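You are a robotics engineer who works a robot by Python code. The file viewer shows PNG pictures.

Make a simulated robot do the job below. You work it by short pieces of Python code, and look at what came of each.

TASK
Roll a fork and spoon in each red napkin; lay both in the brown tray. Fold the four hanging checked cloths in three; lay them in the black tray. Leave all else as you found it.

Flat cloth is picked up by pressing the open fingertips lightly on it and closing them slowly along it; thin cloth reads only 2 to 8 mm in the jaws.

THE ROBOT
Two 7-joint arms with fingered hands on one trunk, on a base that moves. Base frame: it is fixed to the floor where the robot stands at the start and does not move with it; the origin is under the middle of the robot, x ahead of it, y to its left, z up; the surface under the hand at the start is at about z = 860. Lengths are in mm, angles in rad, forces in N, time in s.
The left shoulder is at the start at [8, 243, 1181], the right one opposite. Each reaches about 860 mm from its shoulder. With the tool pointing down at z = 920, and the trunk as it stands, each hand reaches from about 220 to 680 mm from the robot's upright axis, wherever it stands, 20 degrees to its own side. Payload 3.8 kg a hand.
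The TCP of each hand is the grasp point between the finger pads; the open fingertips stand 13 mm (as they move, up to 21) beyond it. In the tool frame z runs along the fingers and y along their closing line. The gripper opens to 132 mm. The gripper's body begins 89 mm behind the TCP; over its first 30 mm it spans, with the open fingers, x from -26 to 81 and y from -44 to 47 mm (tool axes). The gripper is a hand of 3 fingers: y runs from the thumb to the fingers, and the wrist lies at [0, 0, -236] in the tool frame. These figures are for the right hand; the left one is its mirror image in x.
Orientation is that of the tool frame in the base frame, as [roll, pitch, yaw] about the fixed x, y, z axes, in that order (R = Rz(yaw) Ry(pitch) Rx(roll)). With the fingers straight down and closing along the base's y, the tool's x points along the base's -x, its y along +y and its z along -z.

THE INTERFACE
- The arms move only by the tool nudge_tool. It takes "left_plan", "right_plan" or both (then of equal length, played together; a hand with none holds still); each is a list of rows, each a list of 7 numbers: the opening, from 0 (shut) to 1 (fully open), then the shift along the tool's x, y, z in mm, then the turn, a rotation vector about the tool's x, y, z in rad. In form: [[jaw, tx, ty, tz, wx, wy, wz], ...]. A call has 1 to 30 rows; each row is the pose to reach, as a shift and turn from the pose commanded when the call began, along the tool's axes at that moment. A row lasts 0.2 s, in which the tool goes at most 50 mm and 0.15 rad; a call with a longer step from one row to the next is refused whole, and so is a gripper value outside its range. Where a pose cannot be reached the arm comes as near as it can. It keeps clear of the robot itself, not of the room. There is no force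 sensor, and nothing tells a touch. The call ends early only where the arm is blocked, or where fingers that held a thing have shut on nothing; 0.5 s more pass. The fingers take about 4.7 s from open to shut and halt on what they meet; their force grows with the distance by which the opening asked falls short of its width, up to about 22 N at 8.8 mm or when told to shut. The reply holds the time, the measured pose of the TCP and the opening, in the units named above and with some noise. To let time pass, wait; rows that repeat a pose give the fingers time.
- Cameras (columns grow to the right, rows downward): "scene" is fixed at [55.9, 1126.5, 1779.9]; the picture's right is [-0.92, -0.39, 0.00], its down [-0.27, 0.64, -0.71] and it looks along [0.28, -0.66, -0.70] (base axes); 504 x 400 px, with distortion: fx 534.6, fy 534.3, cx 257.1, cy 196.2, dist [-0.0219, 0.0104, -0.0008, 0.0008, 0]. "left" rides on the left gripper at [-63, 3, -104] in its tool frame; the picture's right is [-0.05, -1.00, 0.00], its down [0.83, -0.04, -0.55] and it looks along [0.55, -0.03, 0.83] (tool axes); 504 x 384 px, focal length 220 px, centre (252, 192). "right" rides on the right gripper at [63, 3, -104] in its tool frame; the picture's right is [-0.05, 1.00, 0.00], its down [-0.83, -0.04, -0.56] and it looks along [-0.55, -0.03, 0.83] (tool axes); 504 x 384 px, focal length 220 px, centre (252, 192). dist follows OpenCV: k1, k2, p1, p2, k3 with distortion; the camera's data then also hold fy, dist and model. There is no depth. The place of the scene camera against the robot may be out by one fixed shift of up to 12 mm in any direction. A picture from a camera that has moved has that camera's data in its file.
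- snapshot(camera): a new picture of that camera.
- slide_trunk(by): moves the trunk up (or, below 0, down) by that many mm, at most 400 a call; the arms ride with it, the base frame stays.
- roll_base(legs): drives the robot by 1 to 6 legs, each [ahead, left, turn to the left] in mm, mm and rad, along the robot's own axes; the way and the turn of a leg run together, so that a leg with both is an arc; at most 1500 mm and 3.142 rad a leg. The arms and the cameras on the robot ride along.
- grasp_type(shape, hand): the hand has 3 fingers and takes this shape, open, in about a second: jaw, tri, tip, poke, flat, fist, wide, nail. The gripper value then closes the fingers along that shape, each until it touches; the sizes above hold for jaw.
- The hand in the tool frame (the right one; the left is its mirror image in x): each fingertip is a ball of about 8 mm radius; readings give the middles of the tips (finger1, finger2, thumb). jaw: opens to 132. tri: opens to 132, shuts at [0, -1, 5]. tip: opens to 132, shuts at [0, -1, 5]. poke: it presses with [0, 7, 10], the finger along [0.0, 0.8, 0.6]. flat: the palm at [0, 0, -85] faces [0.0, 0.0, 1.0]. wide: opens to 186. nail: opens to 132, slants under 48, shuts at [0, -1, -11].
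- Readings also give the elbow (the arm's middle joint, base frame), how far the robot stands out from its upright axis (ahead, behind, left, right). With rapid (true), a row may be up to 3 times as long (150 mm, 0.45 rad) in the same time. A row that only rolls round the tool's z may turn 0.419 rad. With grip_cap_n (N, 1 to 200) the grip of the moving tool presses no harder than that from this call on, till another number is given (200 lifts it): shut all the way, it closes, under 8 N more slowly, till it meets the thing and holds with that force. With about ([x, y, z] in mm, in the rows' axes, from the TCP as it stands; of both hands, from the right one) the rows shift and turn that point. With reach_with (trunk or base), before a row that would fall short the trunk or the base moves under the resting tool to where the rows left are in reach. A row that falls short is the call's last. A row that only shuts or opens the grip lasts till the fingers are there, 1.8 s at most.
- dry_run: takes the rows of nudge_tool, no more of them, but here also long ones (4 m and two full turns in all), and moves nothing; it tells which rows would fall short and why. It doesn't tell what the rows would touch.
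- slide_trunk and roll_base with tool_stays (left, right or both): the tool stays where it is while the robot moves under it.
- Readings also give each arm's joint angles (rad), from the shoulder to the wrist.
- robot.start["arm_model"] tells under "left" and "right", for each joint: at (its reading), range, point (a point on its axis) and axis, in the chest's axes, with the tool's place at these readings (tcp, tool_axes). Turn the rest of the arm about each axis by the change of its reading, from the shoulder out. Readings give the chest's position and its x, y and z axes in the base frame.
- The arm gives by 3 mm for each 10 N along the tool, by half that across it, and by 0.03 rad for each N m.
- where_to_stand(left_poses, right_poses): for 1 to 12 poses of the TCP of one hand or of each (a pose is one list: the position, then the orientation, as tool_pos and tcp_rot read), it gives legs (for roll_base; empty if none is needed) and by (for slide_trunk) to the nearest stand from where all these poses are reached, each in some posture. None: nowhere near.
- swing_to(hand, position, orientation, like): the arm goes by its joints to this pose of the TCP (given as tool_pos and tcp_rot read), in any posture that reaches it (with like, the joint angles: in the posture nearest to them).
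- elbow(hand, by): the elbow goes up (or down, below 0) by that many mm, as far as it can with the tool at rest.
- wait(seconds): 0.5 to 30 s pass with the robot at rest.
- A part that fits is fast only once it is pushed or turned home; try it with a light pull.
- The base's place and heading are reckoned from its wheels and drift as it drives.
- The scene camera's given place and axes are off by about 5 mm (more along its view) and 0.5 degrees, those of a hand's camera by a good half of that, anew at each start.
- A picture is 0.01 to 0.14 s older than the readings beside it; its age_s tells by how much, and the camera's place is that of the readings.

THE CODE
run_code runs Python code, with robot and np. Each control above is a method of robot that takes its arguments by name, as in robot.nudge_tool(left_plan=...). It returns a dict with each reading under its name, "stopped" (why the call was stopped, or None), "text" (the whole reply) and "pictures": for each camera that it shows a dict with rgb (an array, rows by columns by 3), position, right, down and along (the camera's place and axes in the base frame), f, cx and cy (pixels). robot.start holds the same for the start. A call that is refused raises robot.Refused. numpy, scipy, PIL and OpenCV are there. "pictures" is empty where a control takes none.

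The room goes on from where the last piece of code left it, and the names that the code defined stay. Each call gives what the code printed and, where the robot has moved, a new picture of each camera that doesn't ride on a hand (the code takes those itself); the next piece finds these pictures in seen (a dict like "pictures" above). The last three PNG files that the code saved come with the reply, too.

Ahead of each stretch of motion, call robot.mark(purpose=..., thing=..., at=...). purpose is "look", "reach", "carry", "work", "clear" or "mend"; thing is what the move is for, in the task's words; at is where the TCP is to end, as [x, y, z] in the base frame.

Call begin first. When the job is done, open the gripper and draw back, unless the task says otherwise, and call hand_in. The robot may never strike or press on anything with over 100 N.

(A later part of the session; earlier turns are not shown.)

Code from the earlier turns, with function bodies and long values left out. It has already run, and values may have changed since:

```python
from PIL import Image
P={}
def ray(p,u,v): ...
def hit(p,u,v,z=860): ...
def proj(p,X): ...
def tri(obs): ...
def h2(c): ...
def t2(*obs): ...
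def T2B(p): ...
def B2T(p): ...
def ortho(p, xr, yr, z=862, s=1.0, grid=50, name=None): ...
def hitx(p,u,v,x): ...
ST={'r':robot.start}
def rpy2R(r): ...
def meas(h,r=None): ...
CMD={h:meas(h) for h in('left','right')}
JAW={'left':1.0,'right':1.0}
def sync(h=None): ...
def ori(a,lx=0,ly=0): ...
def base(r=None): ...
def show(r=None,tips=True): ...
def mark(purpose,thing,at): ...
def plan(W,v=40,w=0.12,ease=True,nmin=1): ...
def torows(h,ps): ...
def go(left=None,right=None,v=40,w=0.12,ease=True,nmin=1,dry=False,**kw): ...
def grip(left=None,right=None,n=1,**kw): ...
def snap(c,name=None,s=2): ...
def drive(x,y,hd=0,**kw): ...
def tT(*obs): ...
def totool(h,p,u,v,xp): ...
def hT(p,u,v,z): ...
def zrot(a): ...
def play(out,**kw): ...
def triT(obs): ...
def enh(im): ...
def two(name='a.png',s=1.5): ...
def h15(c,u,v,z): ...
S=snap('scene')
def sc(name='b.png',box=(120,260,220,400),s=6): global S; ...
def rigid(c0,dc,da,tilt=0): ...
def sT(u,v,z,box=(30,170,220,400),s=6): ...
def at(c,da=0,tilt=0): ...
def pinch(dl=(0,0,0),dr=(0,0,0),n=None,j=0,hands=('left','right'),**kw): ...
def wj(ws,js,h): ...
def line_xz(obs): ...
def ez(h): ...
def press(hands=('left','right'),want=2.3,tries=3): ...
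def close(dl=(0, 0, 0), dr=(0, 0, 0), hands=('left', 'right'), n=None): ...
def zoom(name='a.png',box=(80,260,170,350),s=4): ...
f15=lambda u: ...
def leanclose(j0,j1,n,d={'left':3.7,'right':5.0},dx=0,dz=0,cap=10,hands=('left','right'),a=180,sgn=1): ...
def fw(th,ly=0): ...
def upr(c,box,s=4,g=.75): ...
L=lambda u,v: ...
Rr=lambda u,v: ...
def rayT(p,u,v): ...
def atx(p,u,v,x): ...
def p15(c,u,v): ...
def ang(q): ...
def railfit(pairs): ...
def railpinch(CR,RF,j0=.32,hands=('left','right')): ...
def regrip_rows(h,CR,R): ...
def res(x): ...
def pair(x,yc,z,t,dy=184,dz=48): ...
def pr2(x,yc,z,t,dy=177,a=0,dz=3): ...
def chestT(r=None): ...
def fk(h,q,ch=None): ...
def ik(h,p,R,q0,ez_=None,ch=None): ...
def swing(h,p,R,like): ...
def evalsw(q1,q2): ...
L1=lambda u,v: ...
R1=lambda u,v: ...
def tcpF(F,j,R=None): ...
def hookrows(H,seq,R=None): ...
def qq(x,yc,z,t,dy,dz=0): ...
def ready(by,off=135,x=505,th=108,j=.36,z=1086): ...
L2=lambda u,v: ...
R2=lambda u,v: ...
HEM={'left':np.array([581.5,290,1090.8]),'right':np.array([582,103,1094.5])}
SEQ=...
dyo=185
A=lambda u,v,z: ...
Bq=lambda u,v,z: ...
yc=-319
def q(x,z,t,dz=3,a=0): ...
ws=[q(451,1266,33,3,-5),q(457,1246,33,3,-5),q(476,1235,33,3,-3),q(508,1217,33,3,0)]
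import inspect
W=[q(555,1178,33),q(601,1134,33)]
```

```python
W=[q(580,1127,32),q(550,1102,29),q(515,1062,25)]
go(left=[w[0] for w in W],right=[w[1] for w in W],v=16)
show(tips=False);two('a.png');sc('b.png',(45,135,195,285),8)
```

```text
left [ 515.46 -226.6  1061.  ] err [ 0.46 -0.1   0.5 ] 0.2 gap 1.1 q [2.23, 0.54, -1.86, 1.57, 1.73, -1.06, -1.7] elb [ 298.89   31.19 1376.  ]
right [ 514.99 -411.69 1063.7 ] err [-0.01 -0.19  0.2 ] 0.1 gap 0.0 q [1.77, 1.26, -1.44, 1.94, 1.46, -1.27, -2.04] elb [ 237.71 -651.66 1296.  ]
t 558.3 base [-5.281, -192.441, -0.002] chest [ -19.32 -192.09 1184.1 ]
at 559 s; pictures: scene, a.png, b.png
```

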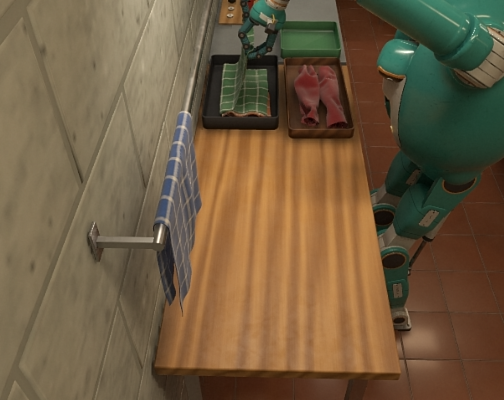

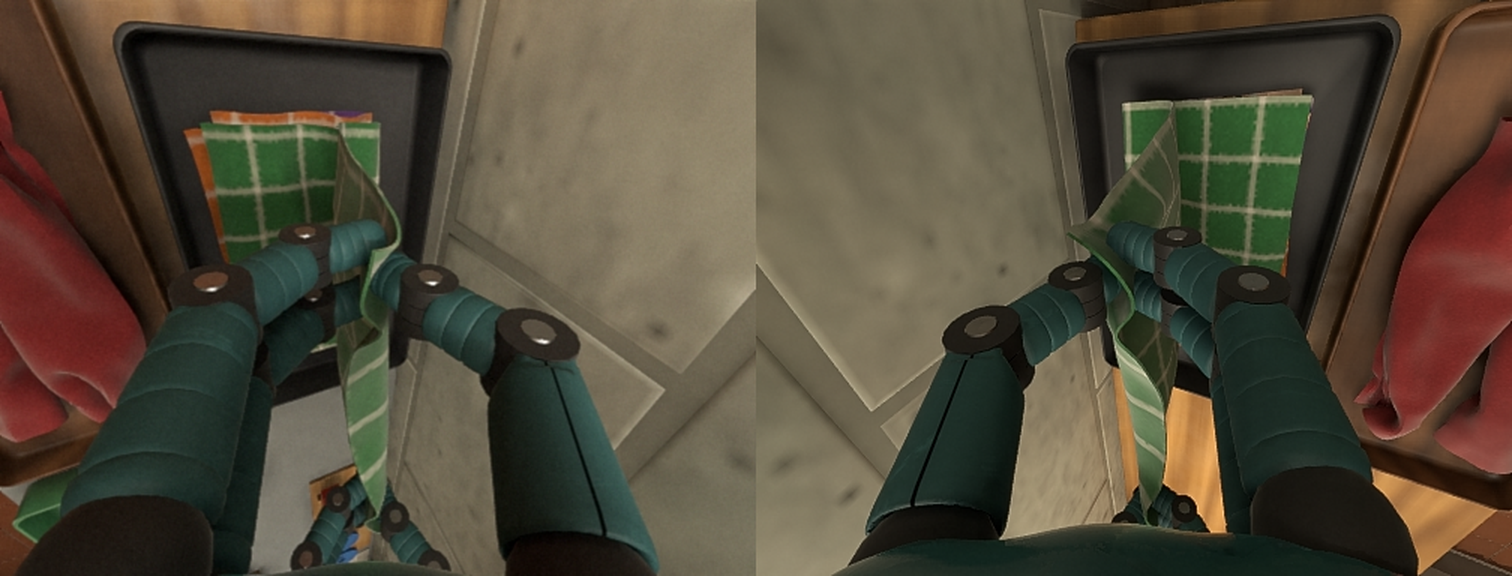

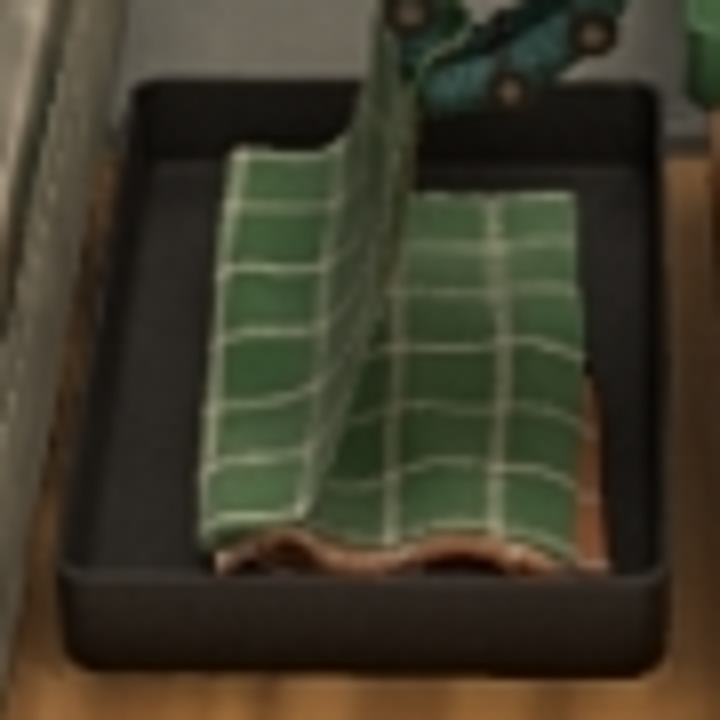

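```python
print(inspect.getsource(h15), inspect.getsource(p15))
for nm,c,u,v in [('L end','left',202,124),('L fold','left',381,123),('L l1','left',248,125),('L orange near','left',185,130),('L orange near2','left',212,112),('L orange far','left',372,112),('R end','right',1312,96),('R fold','right',1123,103),('R l1','right',1262,98),('R l2','right',1206,100)]:
    print(nm,[h15(c,u,v,z).round(0) for z in (890,900,910)])
def sh(u,v,z,box=(45,135,195,285),s=8): return hit(S,box[2]+u/s-.5,box[0]+v/s-.5,z)
for nm,u,v in [('R end',575,193),('R fold',230,150),('L fold',200,535),('L end',575,555),('orange near',608,570),('orange far',218,560)]:
    print(nm,[sh(u,v,z).round(0) for z in (890,900,910)])
```

```text
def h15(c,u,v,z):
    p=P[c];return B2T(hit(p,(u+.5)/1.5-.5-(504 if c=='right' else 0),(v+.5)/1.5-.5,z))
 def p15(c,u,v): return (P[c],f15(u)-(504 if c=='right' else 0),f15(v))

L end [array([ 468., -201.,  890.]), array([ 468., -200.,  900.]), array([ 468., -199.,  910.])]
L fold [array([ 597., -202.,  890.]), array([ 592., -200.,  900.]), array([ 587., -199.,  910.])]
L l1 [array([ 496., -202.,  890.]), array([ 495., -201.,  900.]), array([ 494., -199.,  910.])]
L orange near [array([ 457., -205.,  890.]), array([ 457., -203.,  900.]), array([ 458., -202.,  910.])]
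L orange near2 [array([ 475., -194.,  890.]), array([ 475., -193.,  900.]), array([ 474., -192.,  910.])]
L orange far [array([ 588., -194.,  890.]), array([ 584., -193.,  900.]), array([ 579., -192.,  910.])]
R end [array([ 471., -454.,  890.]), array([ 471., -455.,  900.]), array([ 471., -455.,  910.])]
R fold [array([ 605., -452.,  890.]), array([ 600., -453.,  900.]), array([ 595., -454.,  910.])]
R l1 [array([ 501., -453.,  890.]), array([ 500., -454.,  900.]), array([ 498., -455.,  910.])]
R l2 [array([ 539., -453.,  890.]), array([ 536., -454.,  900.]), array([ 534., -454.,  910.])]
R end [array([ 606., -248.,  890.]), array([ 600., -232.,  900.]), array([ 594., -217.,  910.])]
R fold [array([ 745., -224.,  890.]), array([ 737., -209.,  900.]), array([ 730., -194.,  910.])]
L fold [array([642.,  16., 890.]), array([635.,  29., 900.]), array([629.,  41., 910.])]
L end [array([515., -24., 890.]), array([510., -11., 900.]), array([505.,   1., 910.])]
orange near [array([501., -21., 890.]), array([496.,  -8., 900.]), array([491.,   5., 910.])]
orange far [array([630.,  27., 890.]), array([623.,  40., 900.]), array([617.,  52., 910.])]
at 559 s; pictures: none, as the robot has not moved
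```

```python
print(ST['r']['clock'])
W=[q(492,1032,22),q(455,985,17)]
go(left=[w[0] for w in W],right=[w[1] for w in W],v=16)
show(tips=False);two('a.png');sc('b.png',(45,135,195,285),8)
```

```text
558.3
left [ 454.64 -226.4   983.4 ] err [-0.36  0.1  -0.1 ] 0.4 gap 1.1 q [2.16, 0.51, -1.89, 1.72, 1.71, -1.0, -1.55] elb [ 313.6    27.36 1350.9 ]
right [ 454.1  -412.21  987.5 ] err [-0.9  -0.71  1.  ] 0.1 gap 0.0 q [1.69, 1.29, -1.51, 2.09, 1.44, -1.23, -1.93] elb [ 234.17 -663.17 1274.1 ]
t 561.3 base [-5.281, -192.441, -0.002] chest [ -18.4  -191.92 1183.6 ]
at 561 s; pictures: scene, a.png, b.png
```

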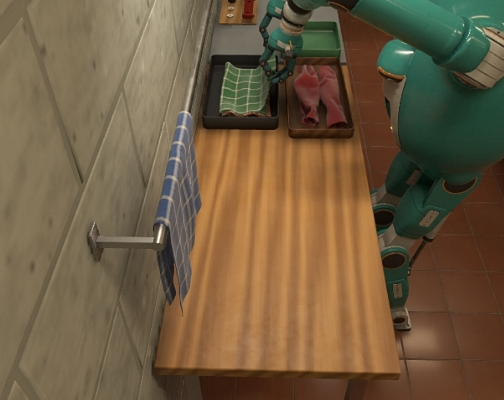

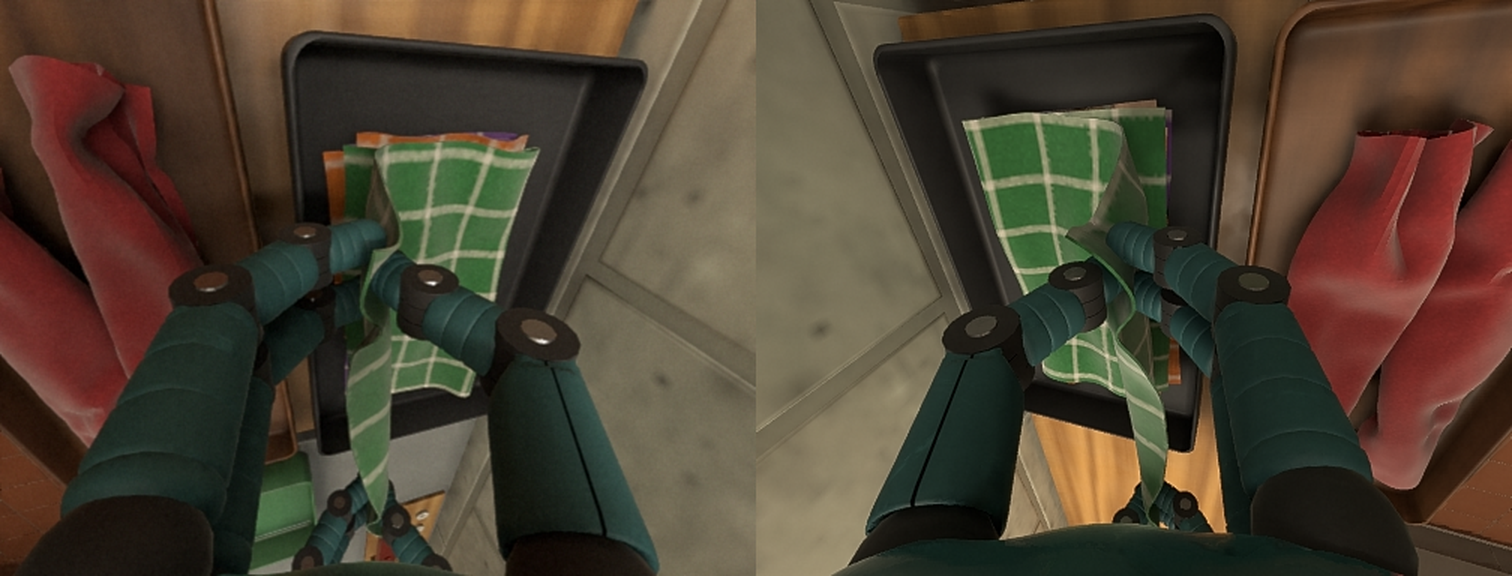

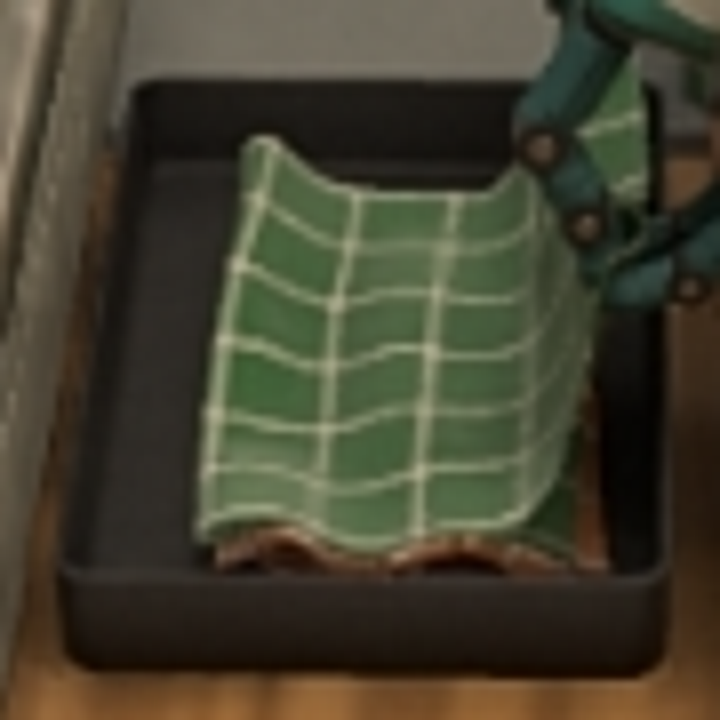

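```python
W=[q(470,979,16),q(502,960,15),q(540,936,16)]
go(left=[w[0] for w in W],right=[w[1] for w in W],v=13)
show(tips=False);two('a.png');sc('b.png',(45,135,195,285),8)
```

```text
left [ 540.06 -226.58  934.8 ] err [ 0.06 -0.08  0.3 ] 0.2 gap 1.1 q [1.97, 0.4, -1.89, 1.32, 1.75, -1.0, -1.85] elb [ 336.96    9.94 1282.9 ]
right [ 538.46 -412.08  936.8 ] err [-1.54 -0.58 -0.7 ] 0.2 gap 0.0 q [1.61, 1.09, -1.56, 1.71, 1.45, -1.14, -2.13] elb [ 277.35 -624.24 1241.1 ]
t 564.4 base [-5.281, -192.441, -0.002] chest [ -18.88 -192.05 1183.9 ]
at 564 s; pictures: scene, a.png, b.png
```

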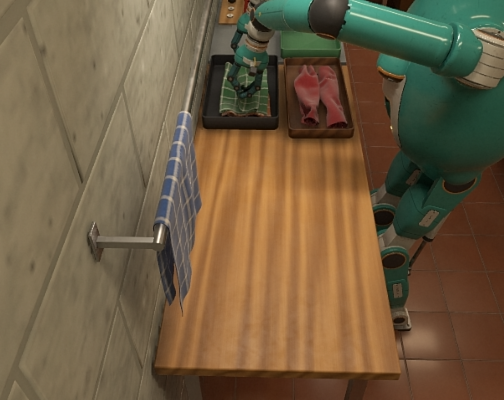

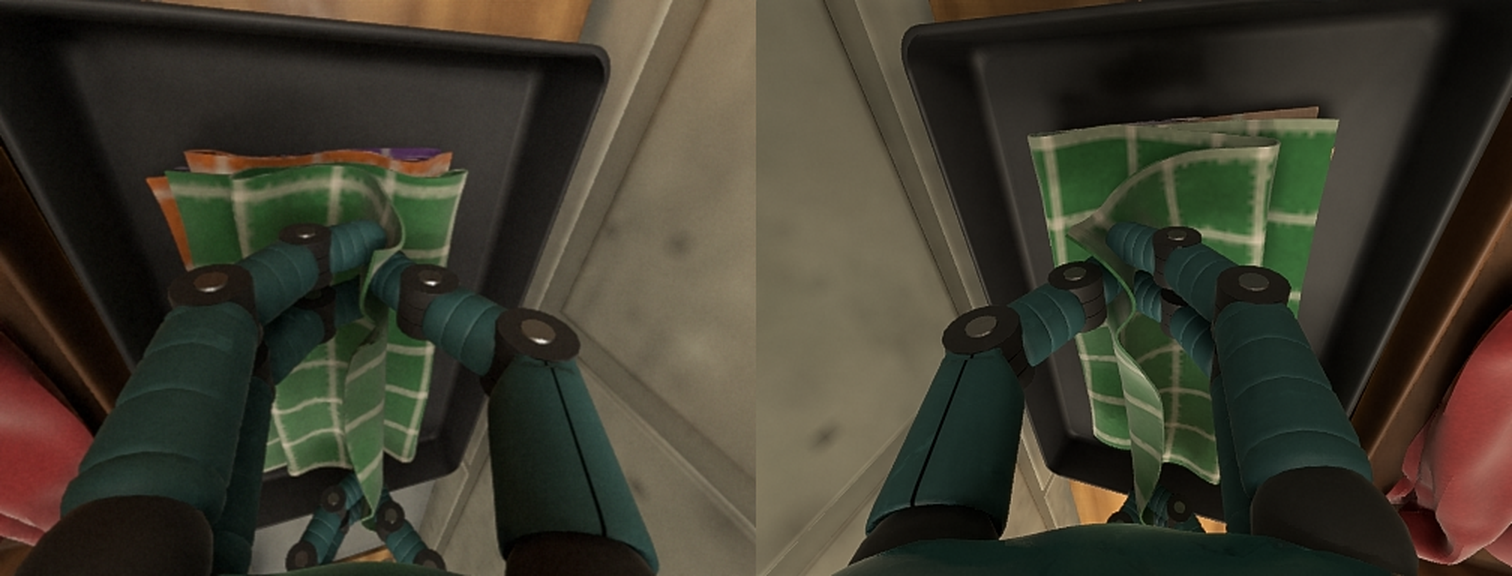

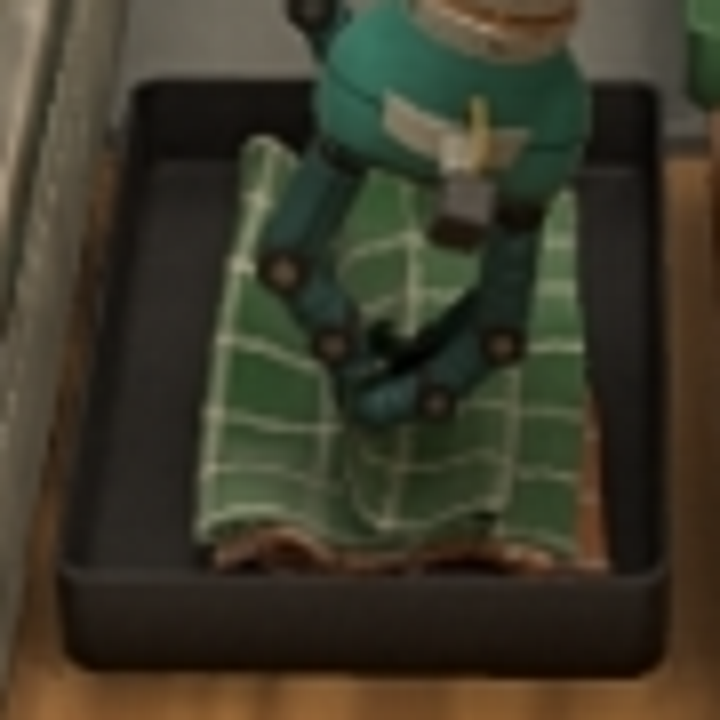

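```python
for nm,c,u,v in [('L end','left',167,171),('L fold2','left',232,175),('L fold1','left',467,171),('L l8','left',336,166),('R end','right',1338,120),('R fold2','right',1278,145),('R fold1','right',1028,135),('R l8','right',1166,158),('R l1','right',1264,122)]:
    print(nm,[h15(c,u,v,z).round(0) for z in (880,890,900,910)])
upr('left',(60,330,80,340),4,.8)
```

```text
L end [array([ 467., -203.,  880.]), array([ 469., -200.,  890.]), array([ 472., -198.,  900.]), array([ 475., -195.,  910.])]
L fold2 [array([ 490., -205.,  880.]), array([ 492., -203.,  890.]), array([ 493., -200.,  900.]), array([ 494., -197.,  910.])]
L fold1 [array([ 602., -206.,  880.]), array([ 595., -203.,  890.]), array([ 589., -201.,  900.]), array([ 583., -198.,  910.])]
L l8 [array([ 535., -202.,  880.]), array([ 533., -200.,  890.]), array([ 531., -197.,  900.]), array([ 529., -195.,  910.])]
R end [array([ 473., -454.,  880.]), array([ 475., -455.,  890.]), array([ 477., -457.,  900.]), array([ 480., -458.,  910.])]
R fold2 [array([ 493., -445.,  880.]), array([ 494., -447.,  890.]), array([ 495., -449.,  900.]), array([ 496., -451.,  910.])]
R fold1 [array([ 609., -450.,  880.]), array([ 602., -451.,  890.]), array([ 596., -453.,  900.]), array([ 589., -455.,  910.])]
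R l8 [array([ 540., -440.,  880.]), array([ 538., -442.,  890.]), array([ 536., -444.,  900.]), array([ 534., -446.,  910.])]
R l1 [array([ 499., -454.,  880.]), array([ 500., -455.,  890.]), array([ 501., -456.,  900.]), array([ 501., -458.,  910.])]
at 564 s; pictures: none, as the robot has not moved
```

```python
mark('mend','green checked cloth: set the second fold',(440,-319,969))
W=[q(503,963,15),q(468,981,15),q(440,969,15)]
go(left=[w[0] for w in W],right=[w[1] for w in W],v=16)
show(tips=False);two('a.png');sc('b.png',(45,135,195,285),8)
```

```text
left [ 440.08 -226.81  967.7 ] err [ 0.08 -0.31  0.2 ] 0.5 gap 1.1 q [2.13, 0.5, -1.89, 1.74, 1.71, -0.99, -1.53] elb [ 315.32   26.8  1344.  ]
right [ 438.73 -412.52  970.9 ] err [-1.27 -1.02  0.4 ] 0.2 gap 0.0 q [1.65, 1.28, -1.52, 2.12, 1.44, -1.23, -1.92] elb [ 233.31 -665.08 1268.  ]
t 566.7 base [-5.281, -192.441, -0.002] chest [ -19.64 -192.08 1184.4 ]
at 567 s; pictures: scene, a.png, b.png
```

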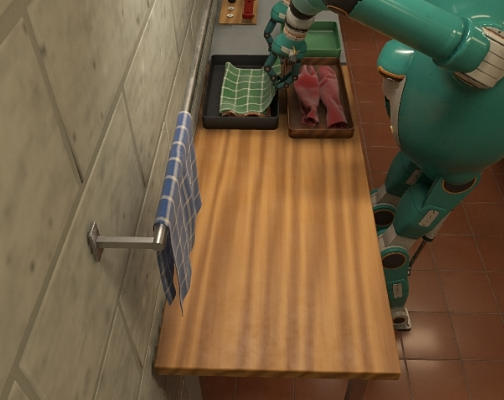

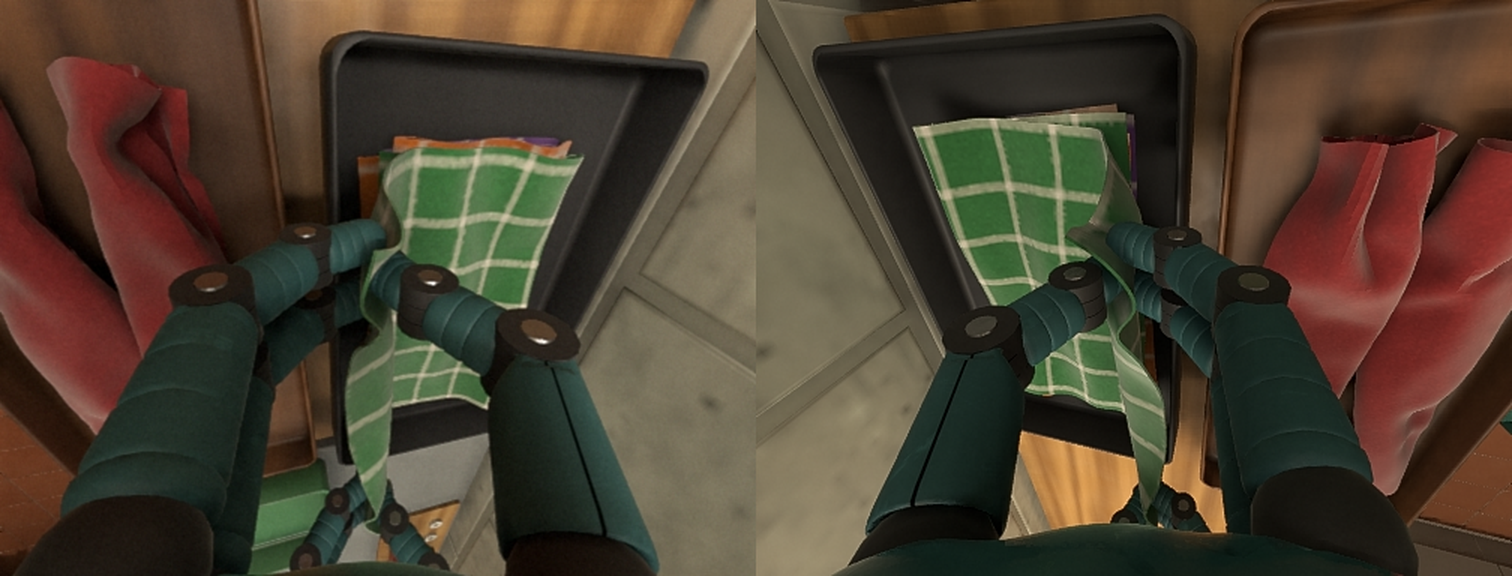

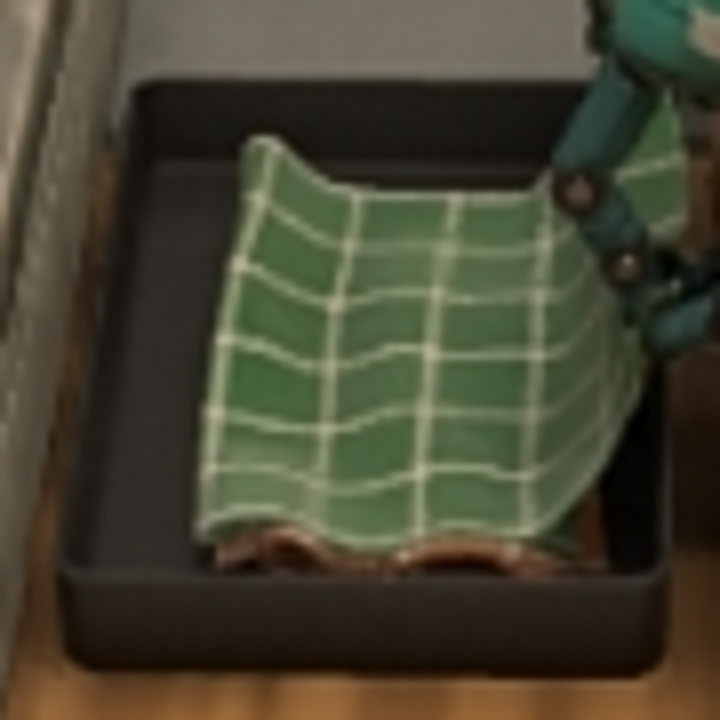

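```python
mark('work','green checked cloth: fold in three',(535,-319,929))
W=[q(443,958,15),q(462,951,15),q(492,944,15),q(535,929,16)]
go(left=[w[0] for w in W],right=[w[1] for w in W],v=13)
show(tips=False);two('a.png');sc('b.png',(45,135,195,285),8)
```

```text
left [ 534.9  -227.13  928.3 ] err [-0.1  -0.63  0.8 ] 0.1 gap 1.1 q [1.98, 0.39, -1.91, 1.33, 1.76, -0.98, -1.84] elb [ 335.6     7.03 1283.9 ]
right [ 533.8  -412.19  930.5 ] err [-1.2  -0.69  0.  ] 0.1 gap 0.0 q [1.59, 1.09, -1.55, 1.72, 1.43, -1.14, -2.12] elb [ 276.22 -627.12 1237.  ]
t 569.2 base [-5.281, -192.441, -0.002] chest [ -19.32 -192.09 1184.1 ]
at 569 s; pictures: scene, a.png, b.png
```

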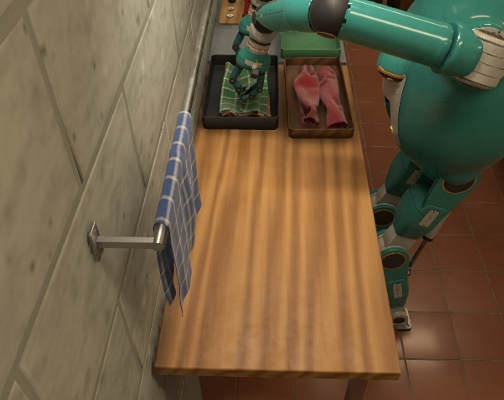

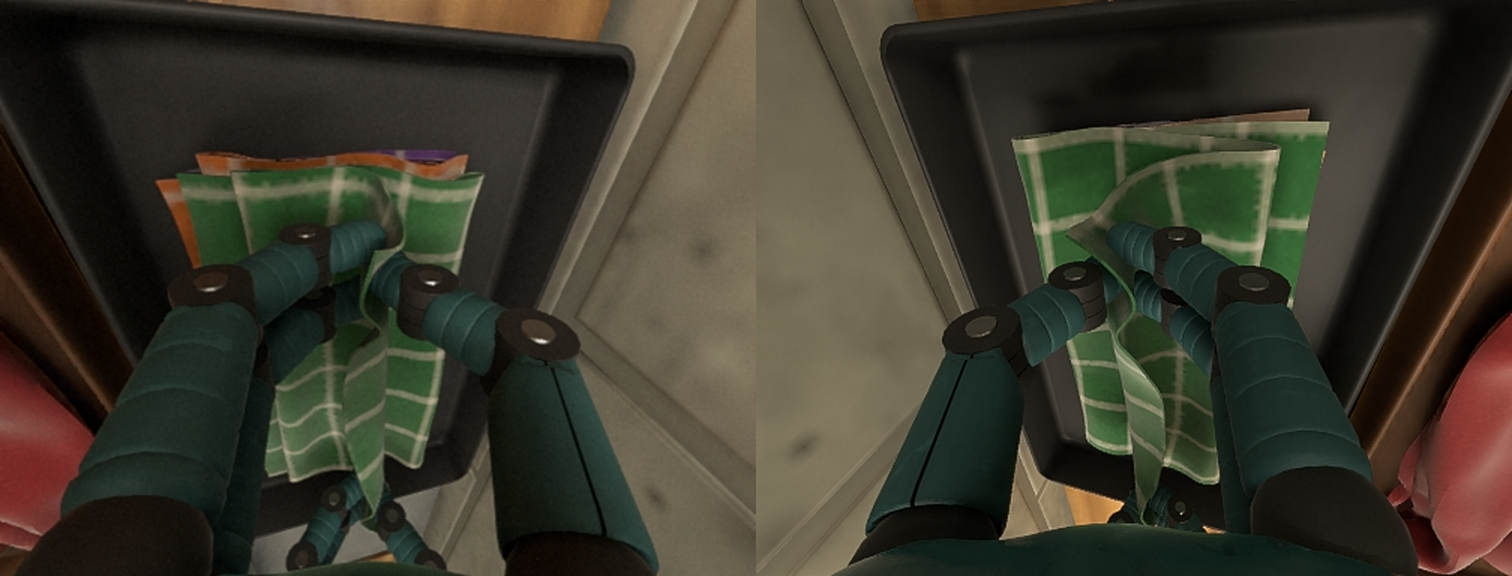

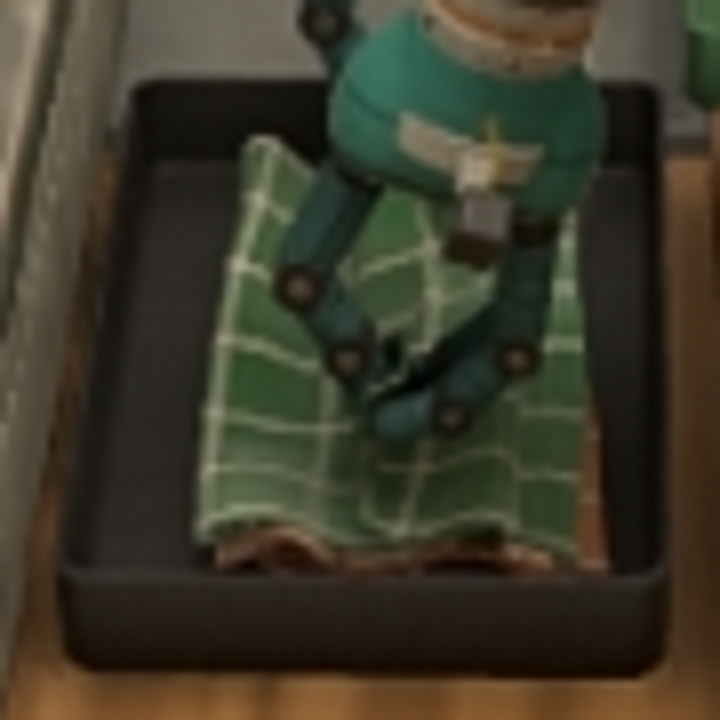

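```python
def wj(w,j): return [(p,R,j) for p,R,_ in w]
mark('clear','green checked cloth',(590,-319,1000))
W=[q(550,922,17),wj(q(560,920,18),.05),wj(q(578,919,20),.11),wj(q(597,920,22),.14),wj(q(606,945,25),.14),wj(q(590,1000,30),.14)]
go(left=[w[0] for w in W],right=[w[1] for w in W],v=11,dry=True)
```

```text
15 rows; every row is in reach
left fingertips at the last pose, as now bent (base frame): [[625.0, 14.0, 993.0], [634.0, -8.0, 994.0], [636.0, 5.0, 1000.0]]
right fingertips at the last pose, as now bent (base frame): [[704.0, -180.0, 996.0], [693.0, -158.0, 994.0], [705.0, -166.0, 1000.0]]
at 569 s; pictures: scene
```

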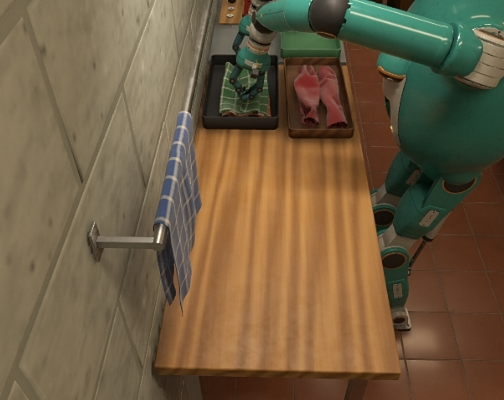

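```python
W=[q(550,923,17),wj(q(560,922,18),.05),wj(q(578,922,20),.11),wj(q(596,925,22),.14),wj(q(604,950,25),.14),wj(q(590,1000,30),.14)]
go(left=[w[0] for w in W],right=[w[1] for w in W],v=10)
show(tips=False);two('a.png');sc('b.png',(45,135,195,285),8)
```

```text
left [ 589.92 -226.78  998.8 ] err [-0.08 -0.28  0.3 ] 0.3 gap 16.4 q [2.1, 0.41, -1.96, 1.34, 1.61, -0.93, -1.74] elb [ 322.69    3.39 1323.2 ]
right [ 588.51 -412.36 1000.7 ] err [-1.49 -0.86 -0.8 ] 0.3 gap 18.2 q [1.67, 1.12, -1.52, 1.72, 1.28, -1.08, -2.06] elb [ 270.32 -627.93 1260.1 ]
t 572.9 base [-5.281, -192.441, -0.002] chest [ -19.36 -192.19 1184.3 ]
at 573 s; pictures: scene, a.png, b.png
```

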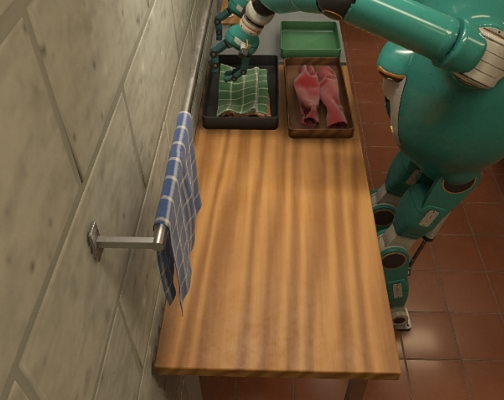

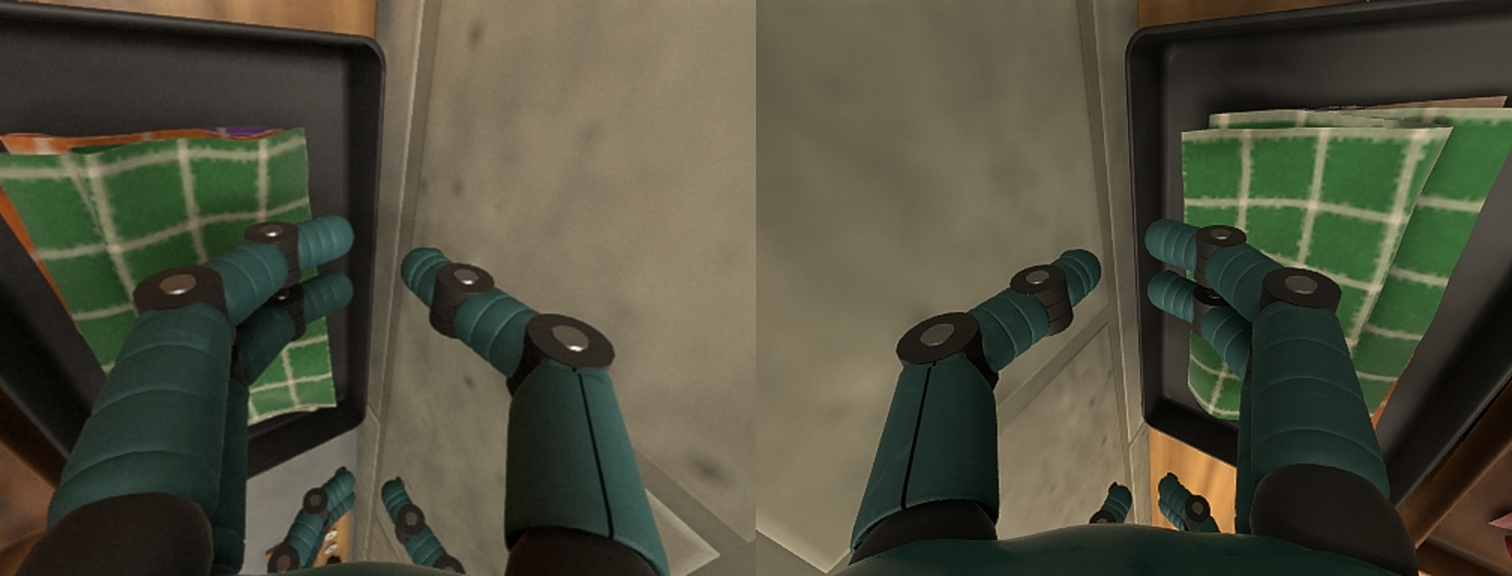

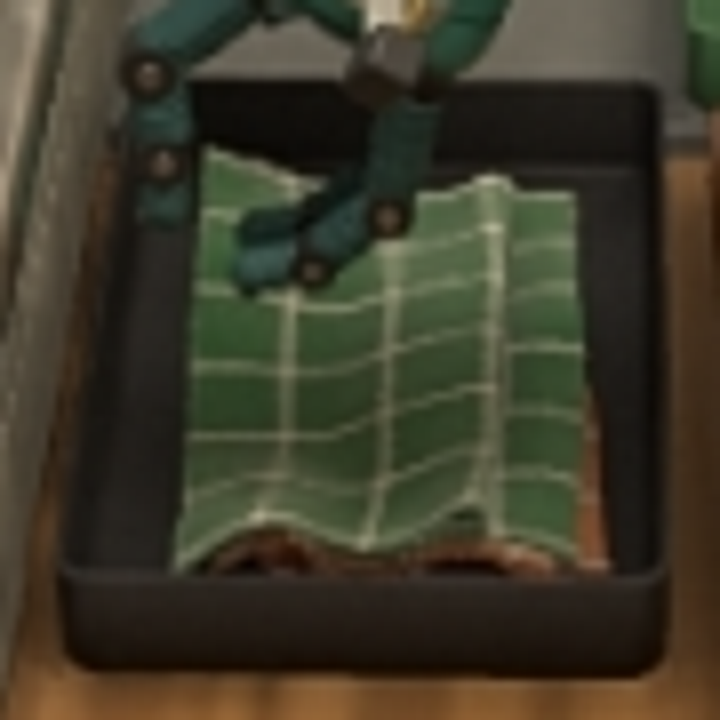

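```python
by=base()[1]
L,R_=ready(by)
mark('reach','blue checked cloth',(505,472,1086))
Lw=[((525,-120,1050),fw(60),.3)]+L
Rw=[((525,-305,1050),fw(60),.3)]+R_
r=go(left=Lw,right=Rw,v=35,w=.13,dry=True)
```

```text
12 rows; every row is in reach
left fingertips at the last pose, as now bent (base frame): [[463.0, 232.0, 1072.0], [472.0, 210.0, 1072.0], [456.0, 217.0, 1104.0]]
right fingertips at the last pose, as now bent (base frame): [[539.0, 36.0, 1073.0], [530.0, 59.0, 1072.0], [524.0, 43.0, 1105.0]]
at 573 s; pictures: scene
```

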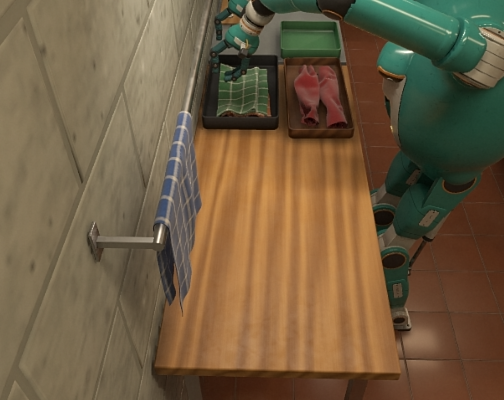

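```python
r=go(left=Lw,right=Rw,v=35,w=.13)
show(tips=False)
if not r.get('stopped') and max(np.linalg.norm(meas(h)[0]-CMD[h][0]) for h in CMD)<6:
    r=drive(2,337,0);print(r.get('stopped'))
    show(tips=False)
two('a.png')
```

```text
left [ 504.69   35.61 1086.  ] err [-0.31  0.05  0.  ] 0.1 gap 44.8 q [1.77, 0.97, -2.38, 2.26, -0.59, -1.96, -0.72] elb [ 296.17  210.34 1255.  ]
right [ 505.09 -151.11 1085.8 ] err [ 0.09 -0.67 -0.2 ] 0.4 gap 46.4 q [1.57, 0.32, -1.77, 1.84, -0.41, -2.01, -1.22] elb [ 342.36 -409.02 1149.  ]
t 576.3 base [-5.281, -192.441, -0.002] chest [ -18.86 -192.28 1183.8 ]
None
left [ 514.96  567.75 1086.  ] err [0. 0. 0.] 0.0 gap 44.8 q [1.77, 0.97, -2.38, 2.26, -0.59, -1.96, -0.72] elb [ 306.96  742.16 1255.  ]
right [ 515.97  381.22 1085.8 ] err [0. 0. 0.] 0.0 gap 46.4 q [1.57, 0.32, -1.77, 1.84, -0.41, -2.01, -1.22] elb [ 353.08  122.62 1149.  ]
t 581.6 base [9.5, 342.98, 0.001] chest [  -8.1   339.46 1183.9 ]
at 582 s; pictures: scene, a.png
```

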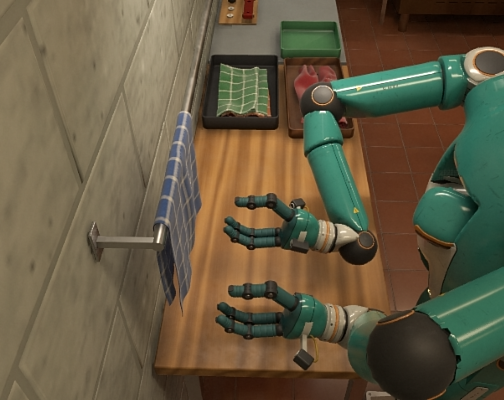

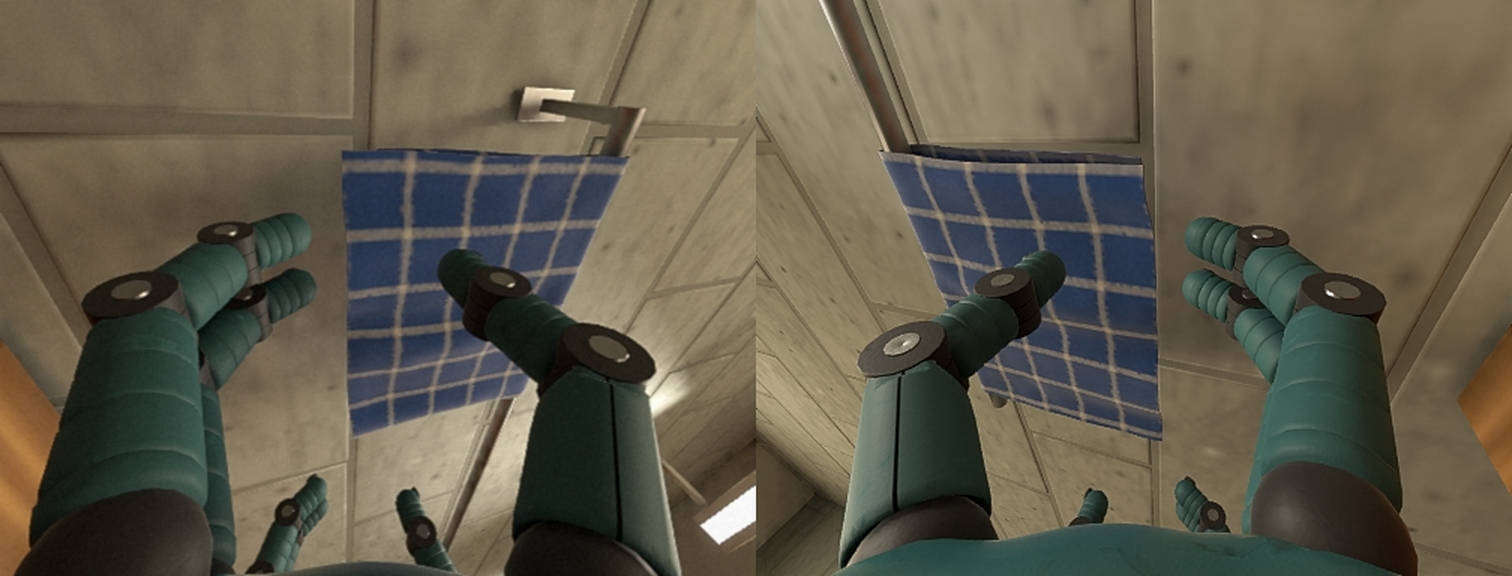

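```python
Image.fromarray(np.hstack([upr('left',(80,320,190,330),5),upr('right',(80,320,170,310),5)])).save('c.png')
print(triT([p15('left',342,151),p15('right',1162,440)]))
print(triT([p15('left',352,436),p15('right',1142,164)]))
print(triT([p15('left',378,149),p15('right',1159,412)]))
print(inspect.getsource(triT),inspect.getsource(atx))
```

```text
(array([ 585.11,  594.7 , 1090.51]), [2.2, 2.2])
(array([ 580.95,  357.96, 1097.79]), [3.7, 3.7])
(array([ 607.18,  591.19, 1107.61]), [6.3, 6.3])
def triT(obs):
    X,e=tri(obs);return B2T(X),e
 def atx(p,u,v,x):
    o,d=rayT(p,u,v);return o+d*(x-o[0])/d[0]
at 582 s; pictures: c.png
```

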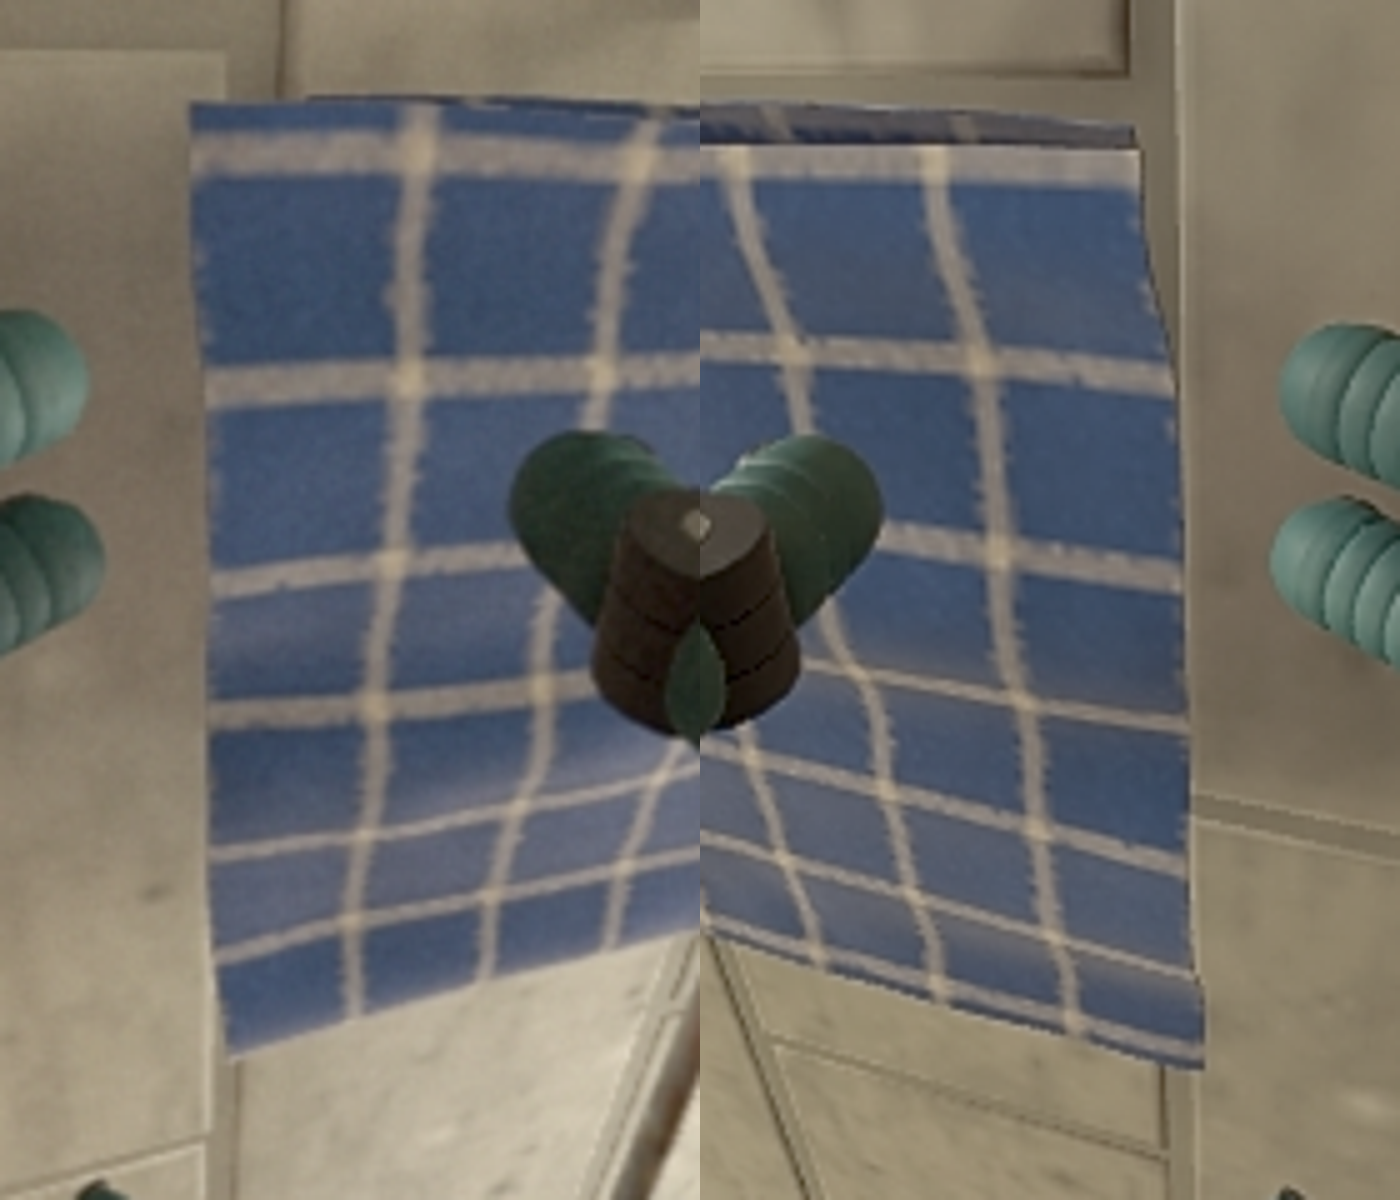

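```python
def cl(u,v): return (P['left'],190+u/5-.5,80+v/5-.5)
def cr(u,v): return (P['right'],170+(u-700)/5-.5,80+v/5-.5)
Lp=[(190,102),(192,157),(206,390),(212,588),(207,717),(209,853),(216,956),(229,1057)]
Rp=[(1203,1070),(1203,1052),(1195,975),(1190,865),(1188,727),(1182,578),(1172,383),(1139,151)]
for a,b in zip(Lp,Rp):
    X,e=triT([cl(*a),cr(*b)]);print(X.round(1),e,'L own',atx(*cl(*a),X[0]).round(1),'R own',atx(*cr(*b),X[0]).round(1))
for x in (595,600,605,610):
    print('back L',atx(*cl(305,97),x).round(1),'back R',atx(*cr(1133,128),x).round(1))
try: print(HEM)
except Exception as e: print(e)
for c,u,v in(('left',628,157),('right',880,152)):
    print([atx(*p15(c,u,v),x).round(1) for x in (587,592)])
```

```text
[ 584.8  595.1 1090.6] [2.5, 2.5] L own [ 584.8  595.3 1088. ] R own [ 584.8  596.1 1093.2]
[ 585.   587.3 1090.7] [2.4, 2.4] L own [ 585.   587.5 1088.2] R own [ 585.   588.2 1093.3]
[ 581.4  550.6 1091.9] [2.3, 2.3] L own [ 581.4  550.9 1089.4] R own [ 581.4  551.3 1094.3]
[ 580.5  510.6 1092.6] [2.3, 2.3] L own [ 580.5  511.1 1090.3] R own [ 580.5  511.3 1095. ]
[ 585.4  474.3 1093.4] [2.9, 2.9] L own [ 585.4  475.  1090.4] R own [ 585.4  474.9 1096.3]
[ 583.1  435.3 1093.4] [3.0, 3.0] L own [ 583.1  436.3 1090.3] R own [ 583.1  435.8 1096.5]
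[ 584.1  396.5 1095.1] [2.8, 2.8] L own [ 584.1  397.6 1092.2] R own [ 584.1  396.8 1098. ]
[ 580.2  358.2 1098.1] [3.1, 3.1] L own [ 580.2  359.7 1094.9] R own [ 580.2  358.3 1101.3]
back L [ 595.   593.7 1109. ] back R [ 595.   358.4 1106.8]
back L [ 600.   592.7 1110.7] back R [ 600.   359.6 1108.4]
back L [ 605.   591.7 1112.3] back R [ 605.   360.7 1110. ]
back L [ 610.   590.7 1114. ] back R [ 610.   361.8 1111.5]
{'left': array([ 581.5,  290. , 1090.8]), 'right': array([ 582. ,  103. , 1094.5])}
[array([ 587. ,  588.1, 1285.7]), array([ 592. ,  586.8, 1292.6])]
[array([ 587. ,  356.7, 1284.5]), array([ 592. ,  357.9, 1291.4])]
at 582 s; pictures: none, as the robot has not moved
```

```python
HEM={'left':np.array([583.5,570,1086.7]),'right':np.array([583.5,382,1096.])}
mark('reach','blue checked cloth',(580,476,1122))
play({h:hookrows(HEM[h],SEQ[:2]) for h in HEM})
show(tips=False);sync()
play({h:hookrows(HEM[h],SEQ[2:7]) for h in HEM})
show();zoom('a.png');two('b.png')
```

```text
left [ 545.07  569.48 1090.5 ] err [-0.27 -0.52  3.08] 0.3 gap 44.8 q [1.69, 0.99, -2.27, 2.13, -0.65, -1.88, -0.74] elb [ 304.24  751.93 1237.  ]
right [ 544.38  381.9  1100.3 ] err [-0.96 -0.1   3.58] 0.2 gap 46.4 q [1.51, 0.34, -1.69, 1.75, -0.55, -1.89, -1.27] elb [ 350.95  109.5  1132.  ]
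t 583.0 base [9.573, 343.166, 0.001] chest [  -7.92  339.92 1183.8 ]
left [ 578.14  570.27 1120.9 ] err [-0.2   0.27 -0.52] 0.3 gap 44.8 q [1.62, 1.1, -2.05, 2.08, -0.67, -1.67, -0.84] elb [ 284.79  778.78 1233.  ]
   tips [[-11.8, 32.0, 6.4], [12.4, 30.3, 6.0], [0.1, -31.8, 3.6]]
right [ 578.14  381.99 1130.5 ] err [-0.2  -0.01 -0.22] 0.3 gap 46.4 q [1.51, 0.38, -1.6, 1.68, -0.55, -1.76, -1.3] elb [ 352.03  100.48 1139.  ]
   tips [[12.4, 31.0, 4.9], [-11.5, 31.4, 4.6], [-0.2, -31.7, 3.4]]
t 584.5 base [9.48, 343.203, 0.001] chest [  -8.14  339.9  1184.  ]
at 585 s; pictures: scene, a.png, b.png
```

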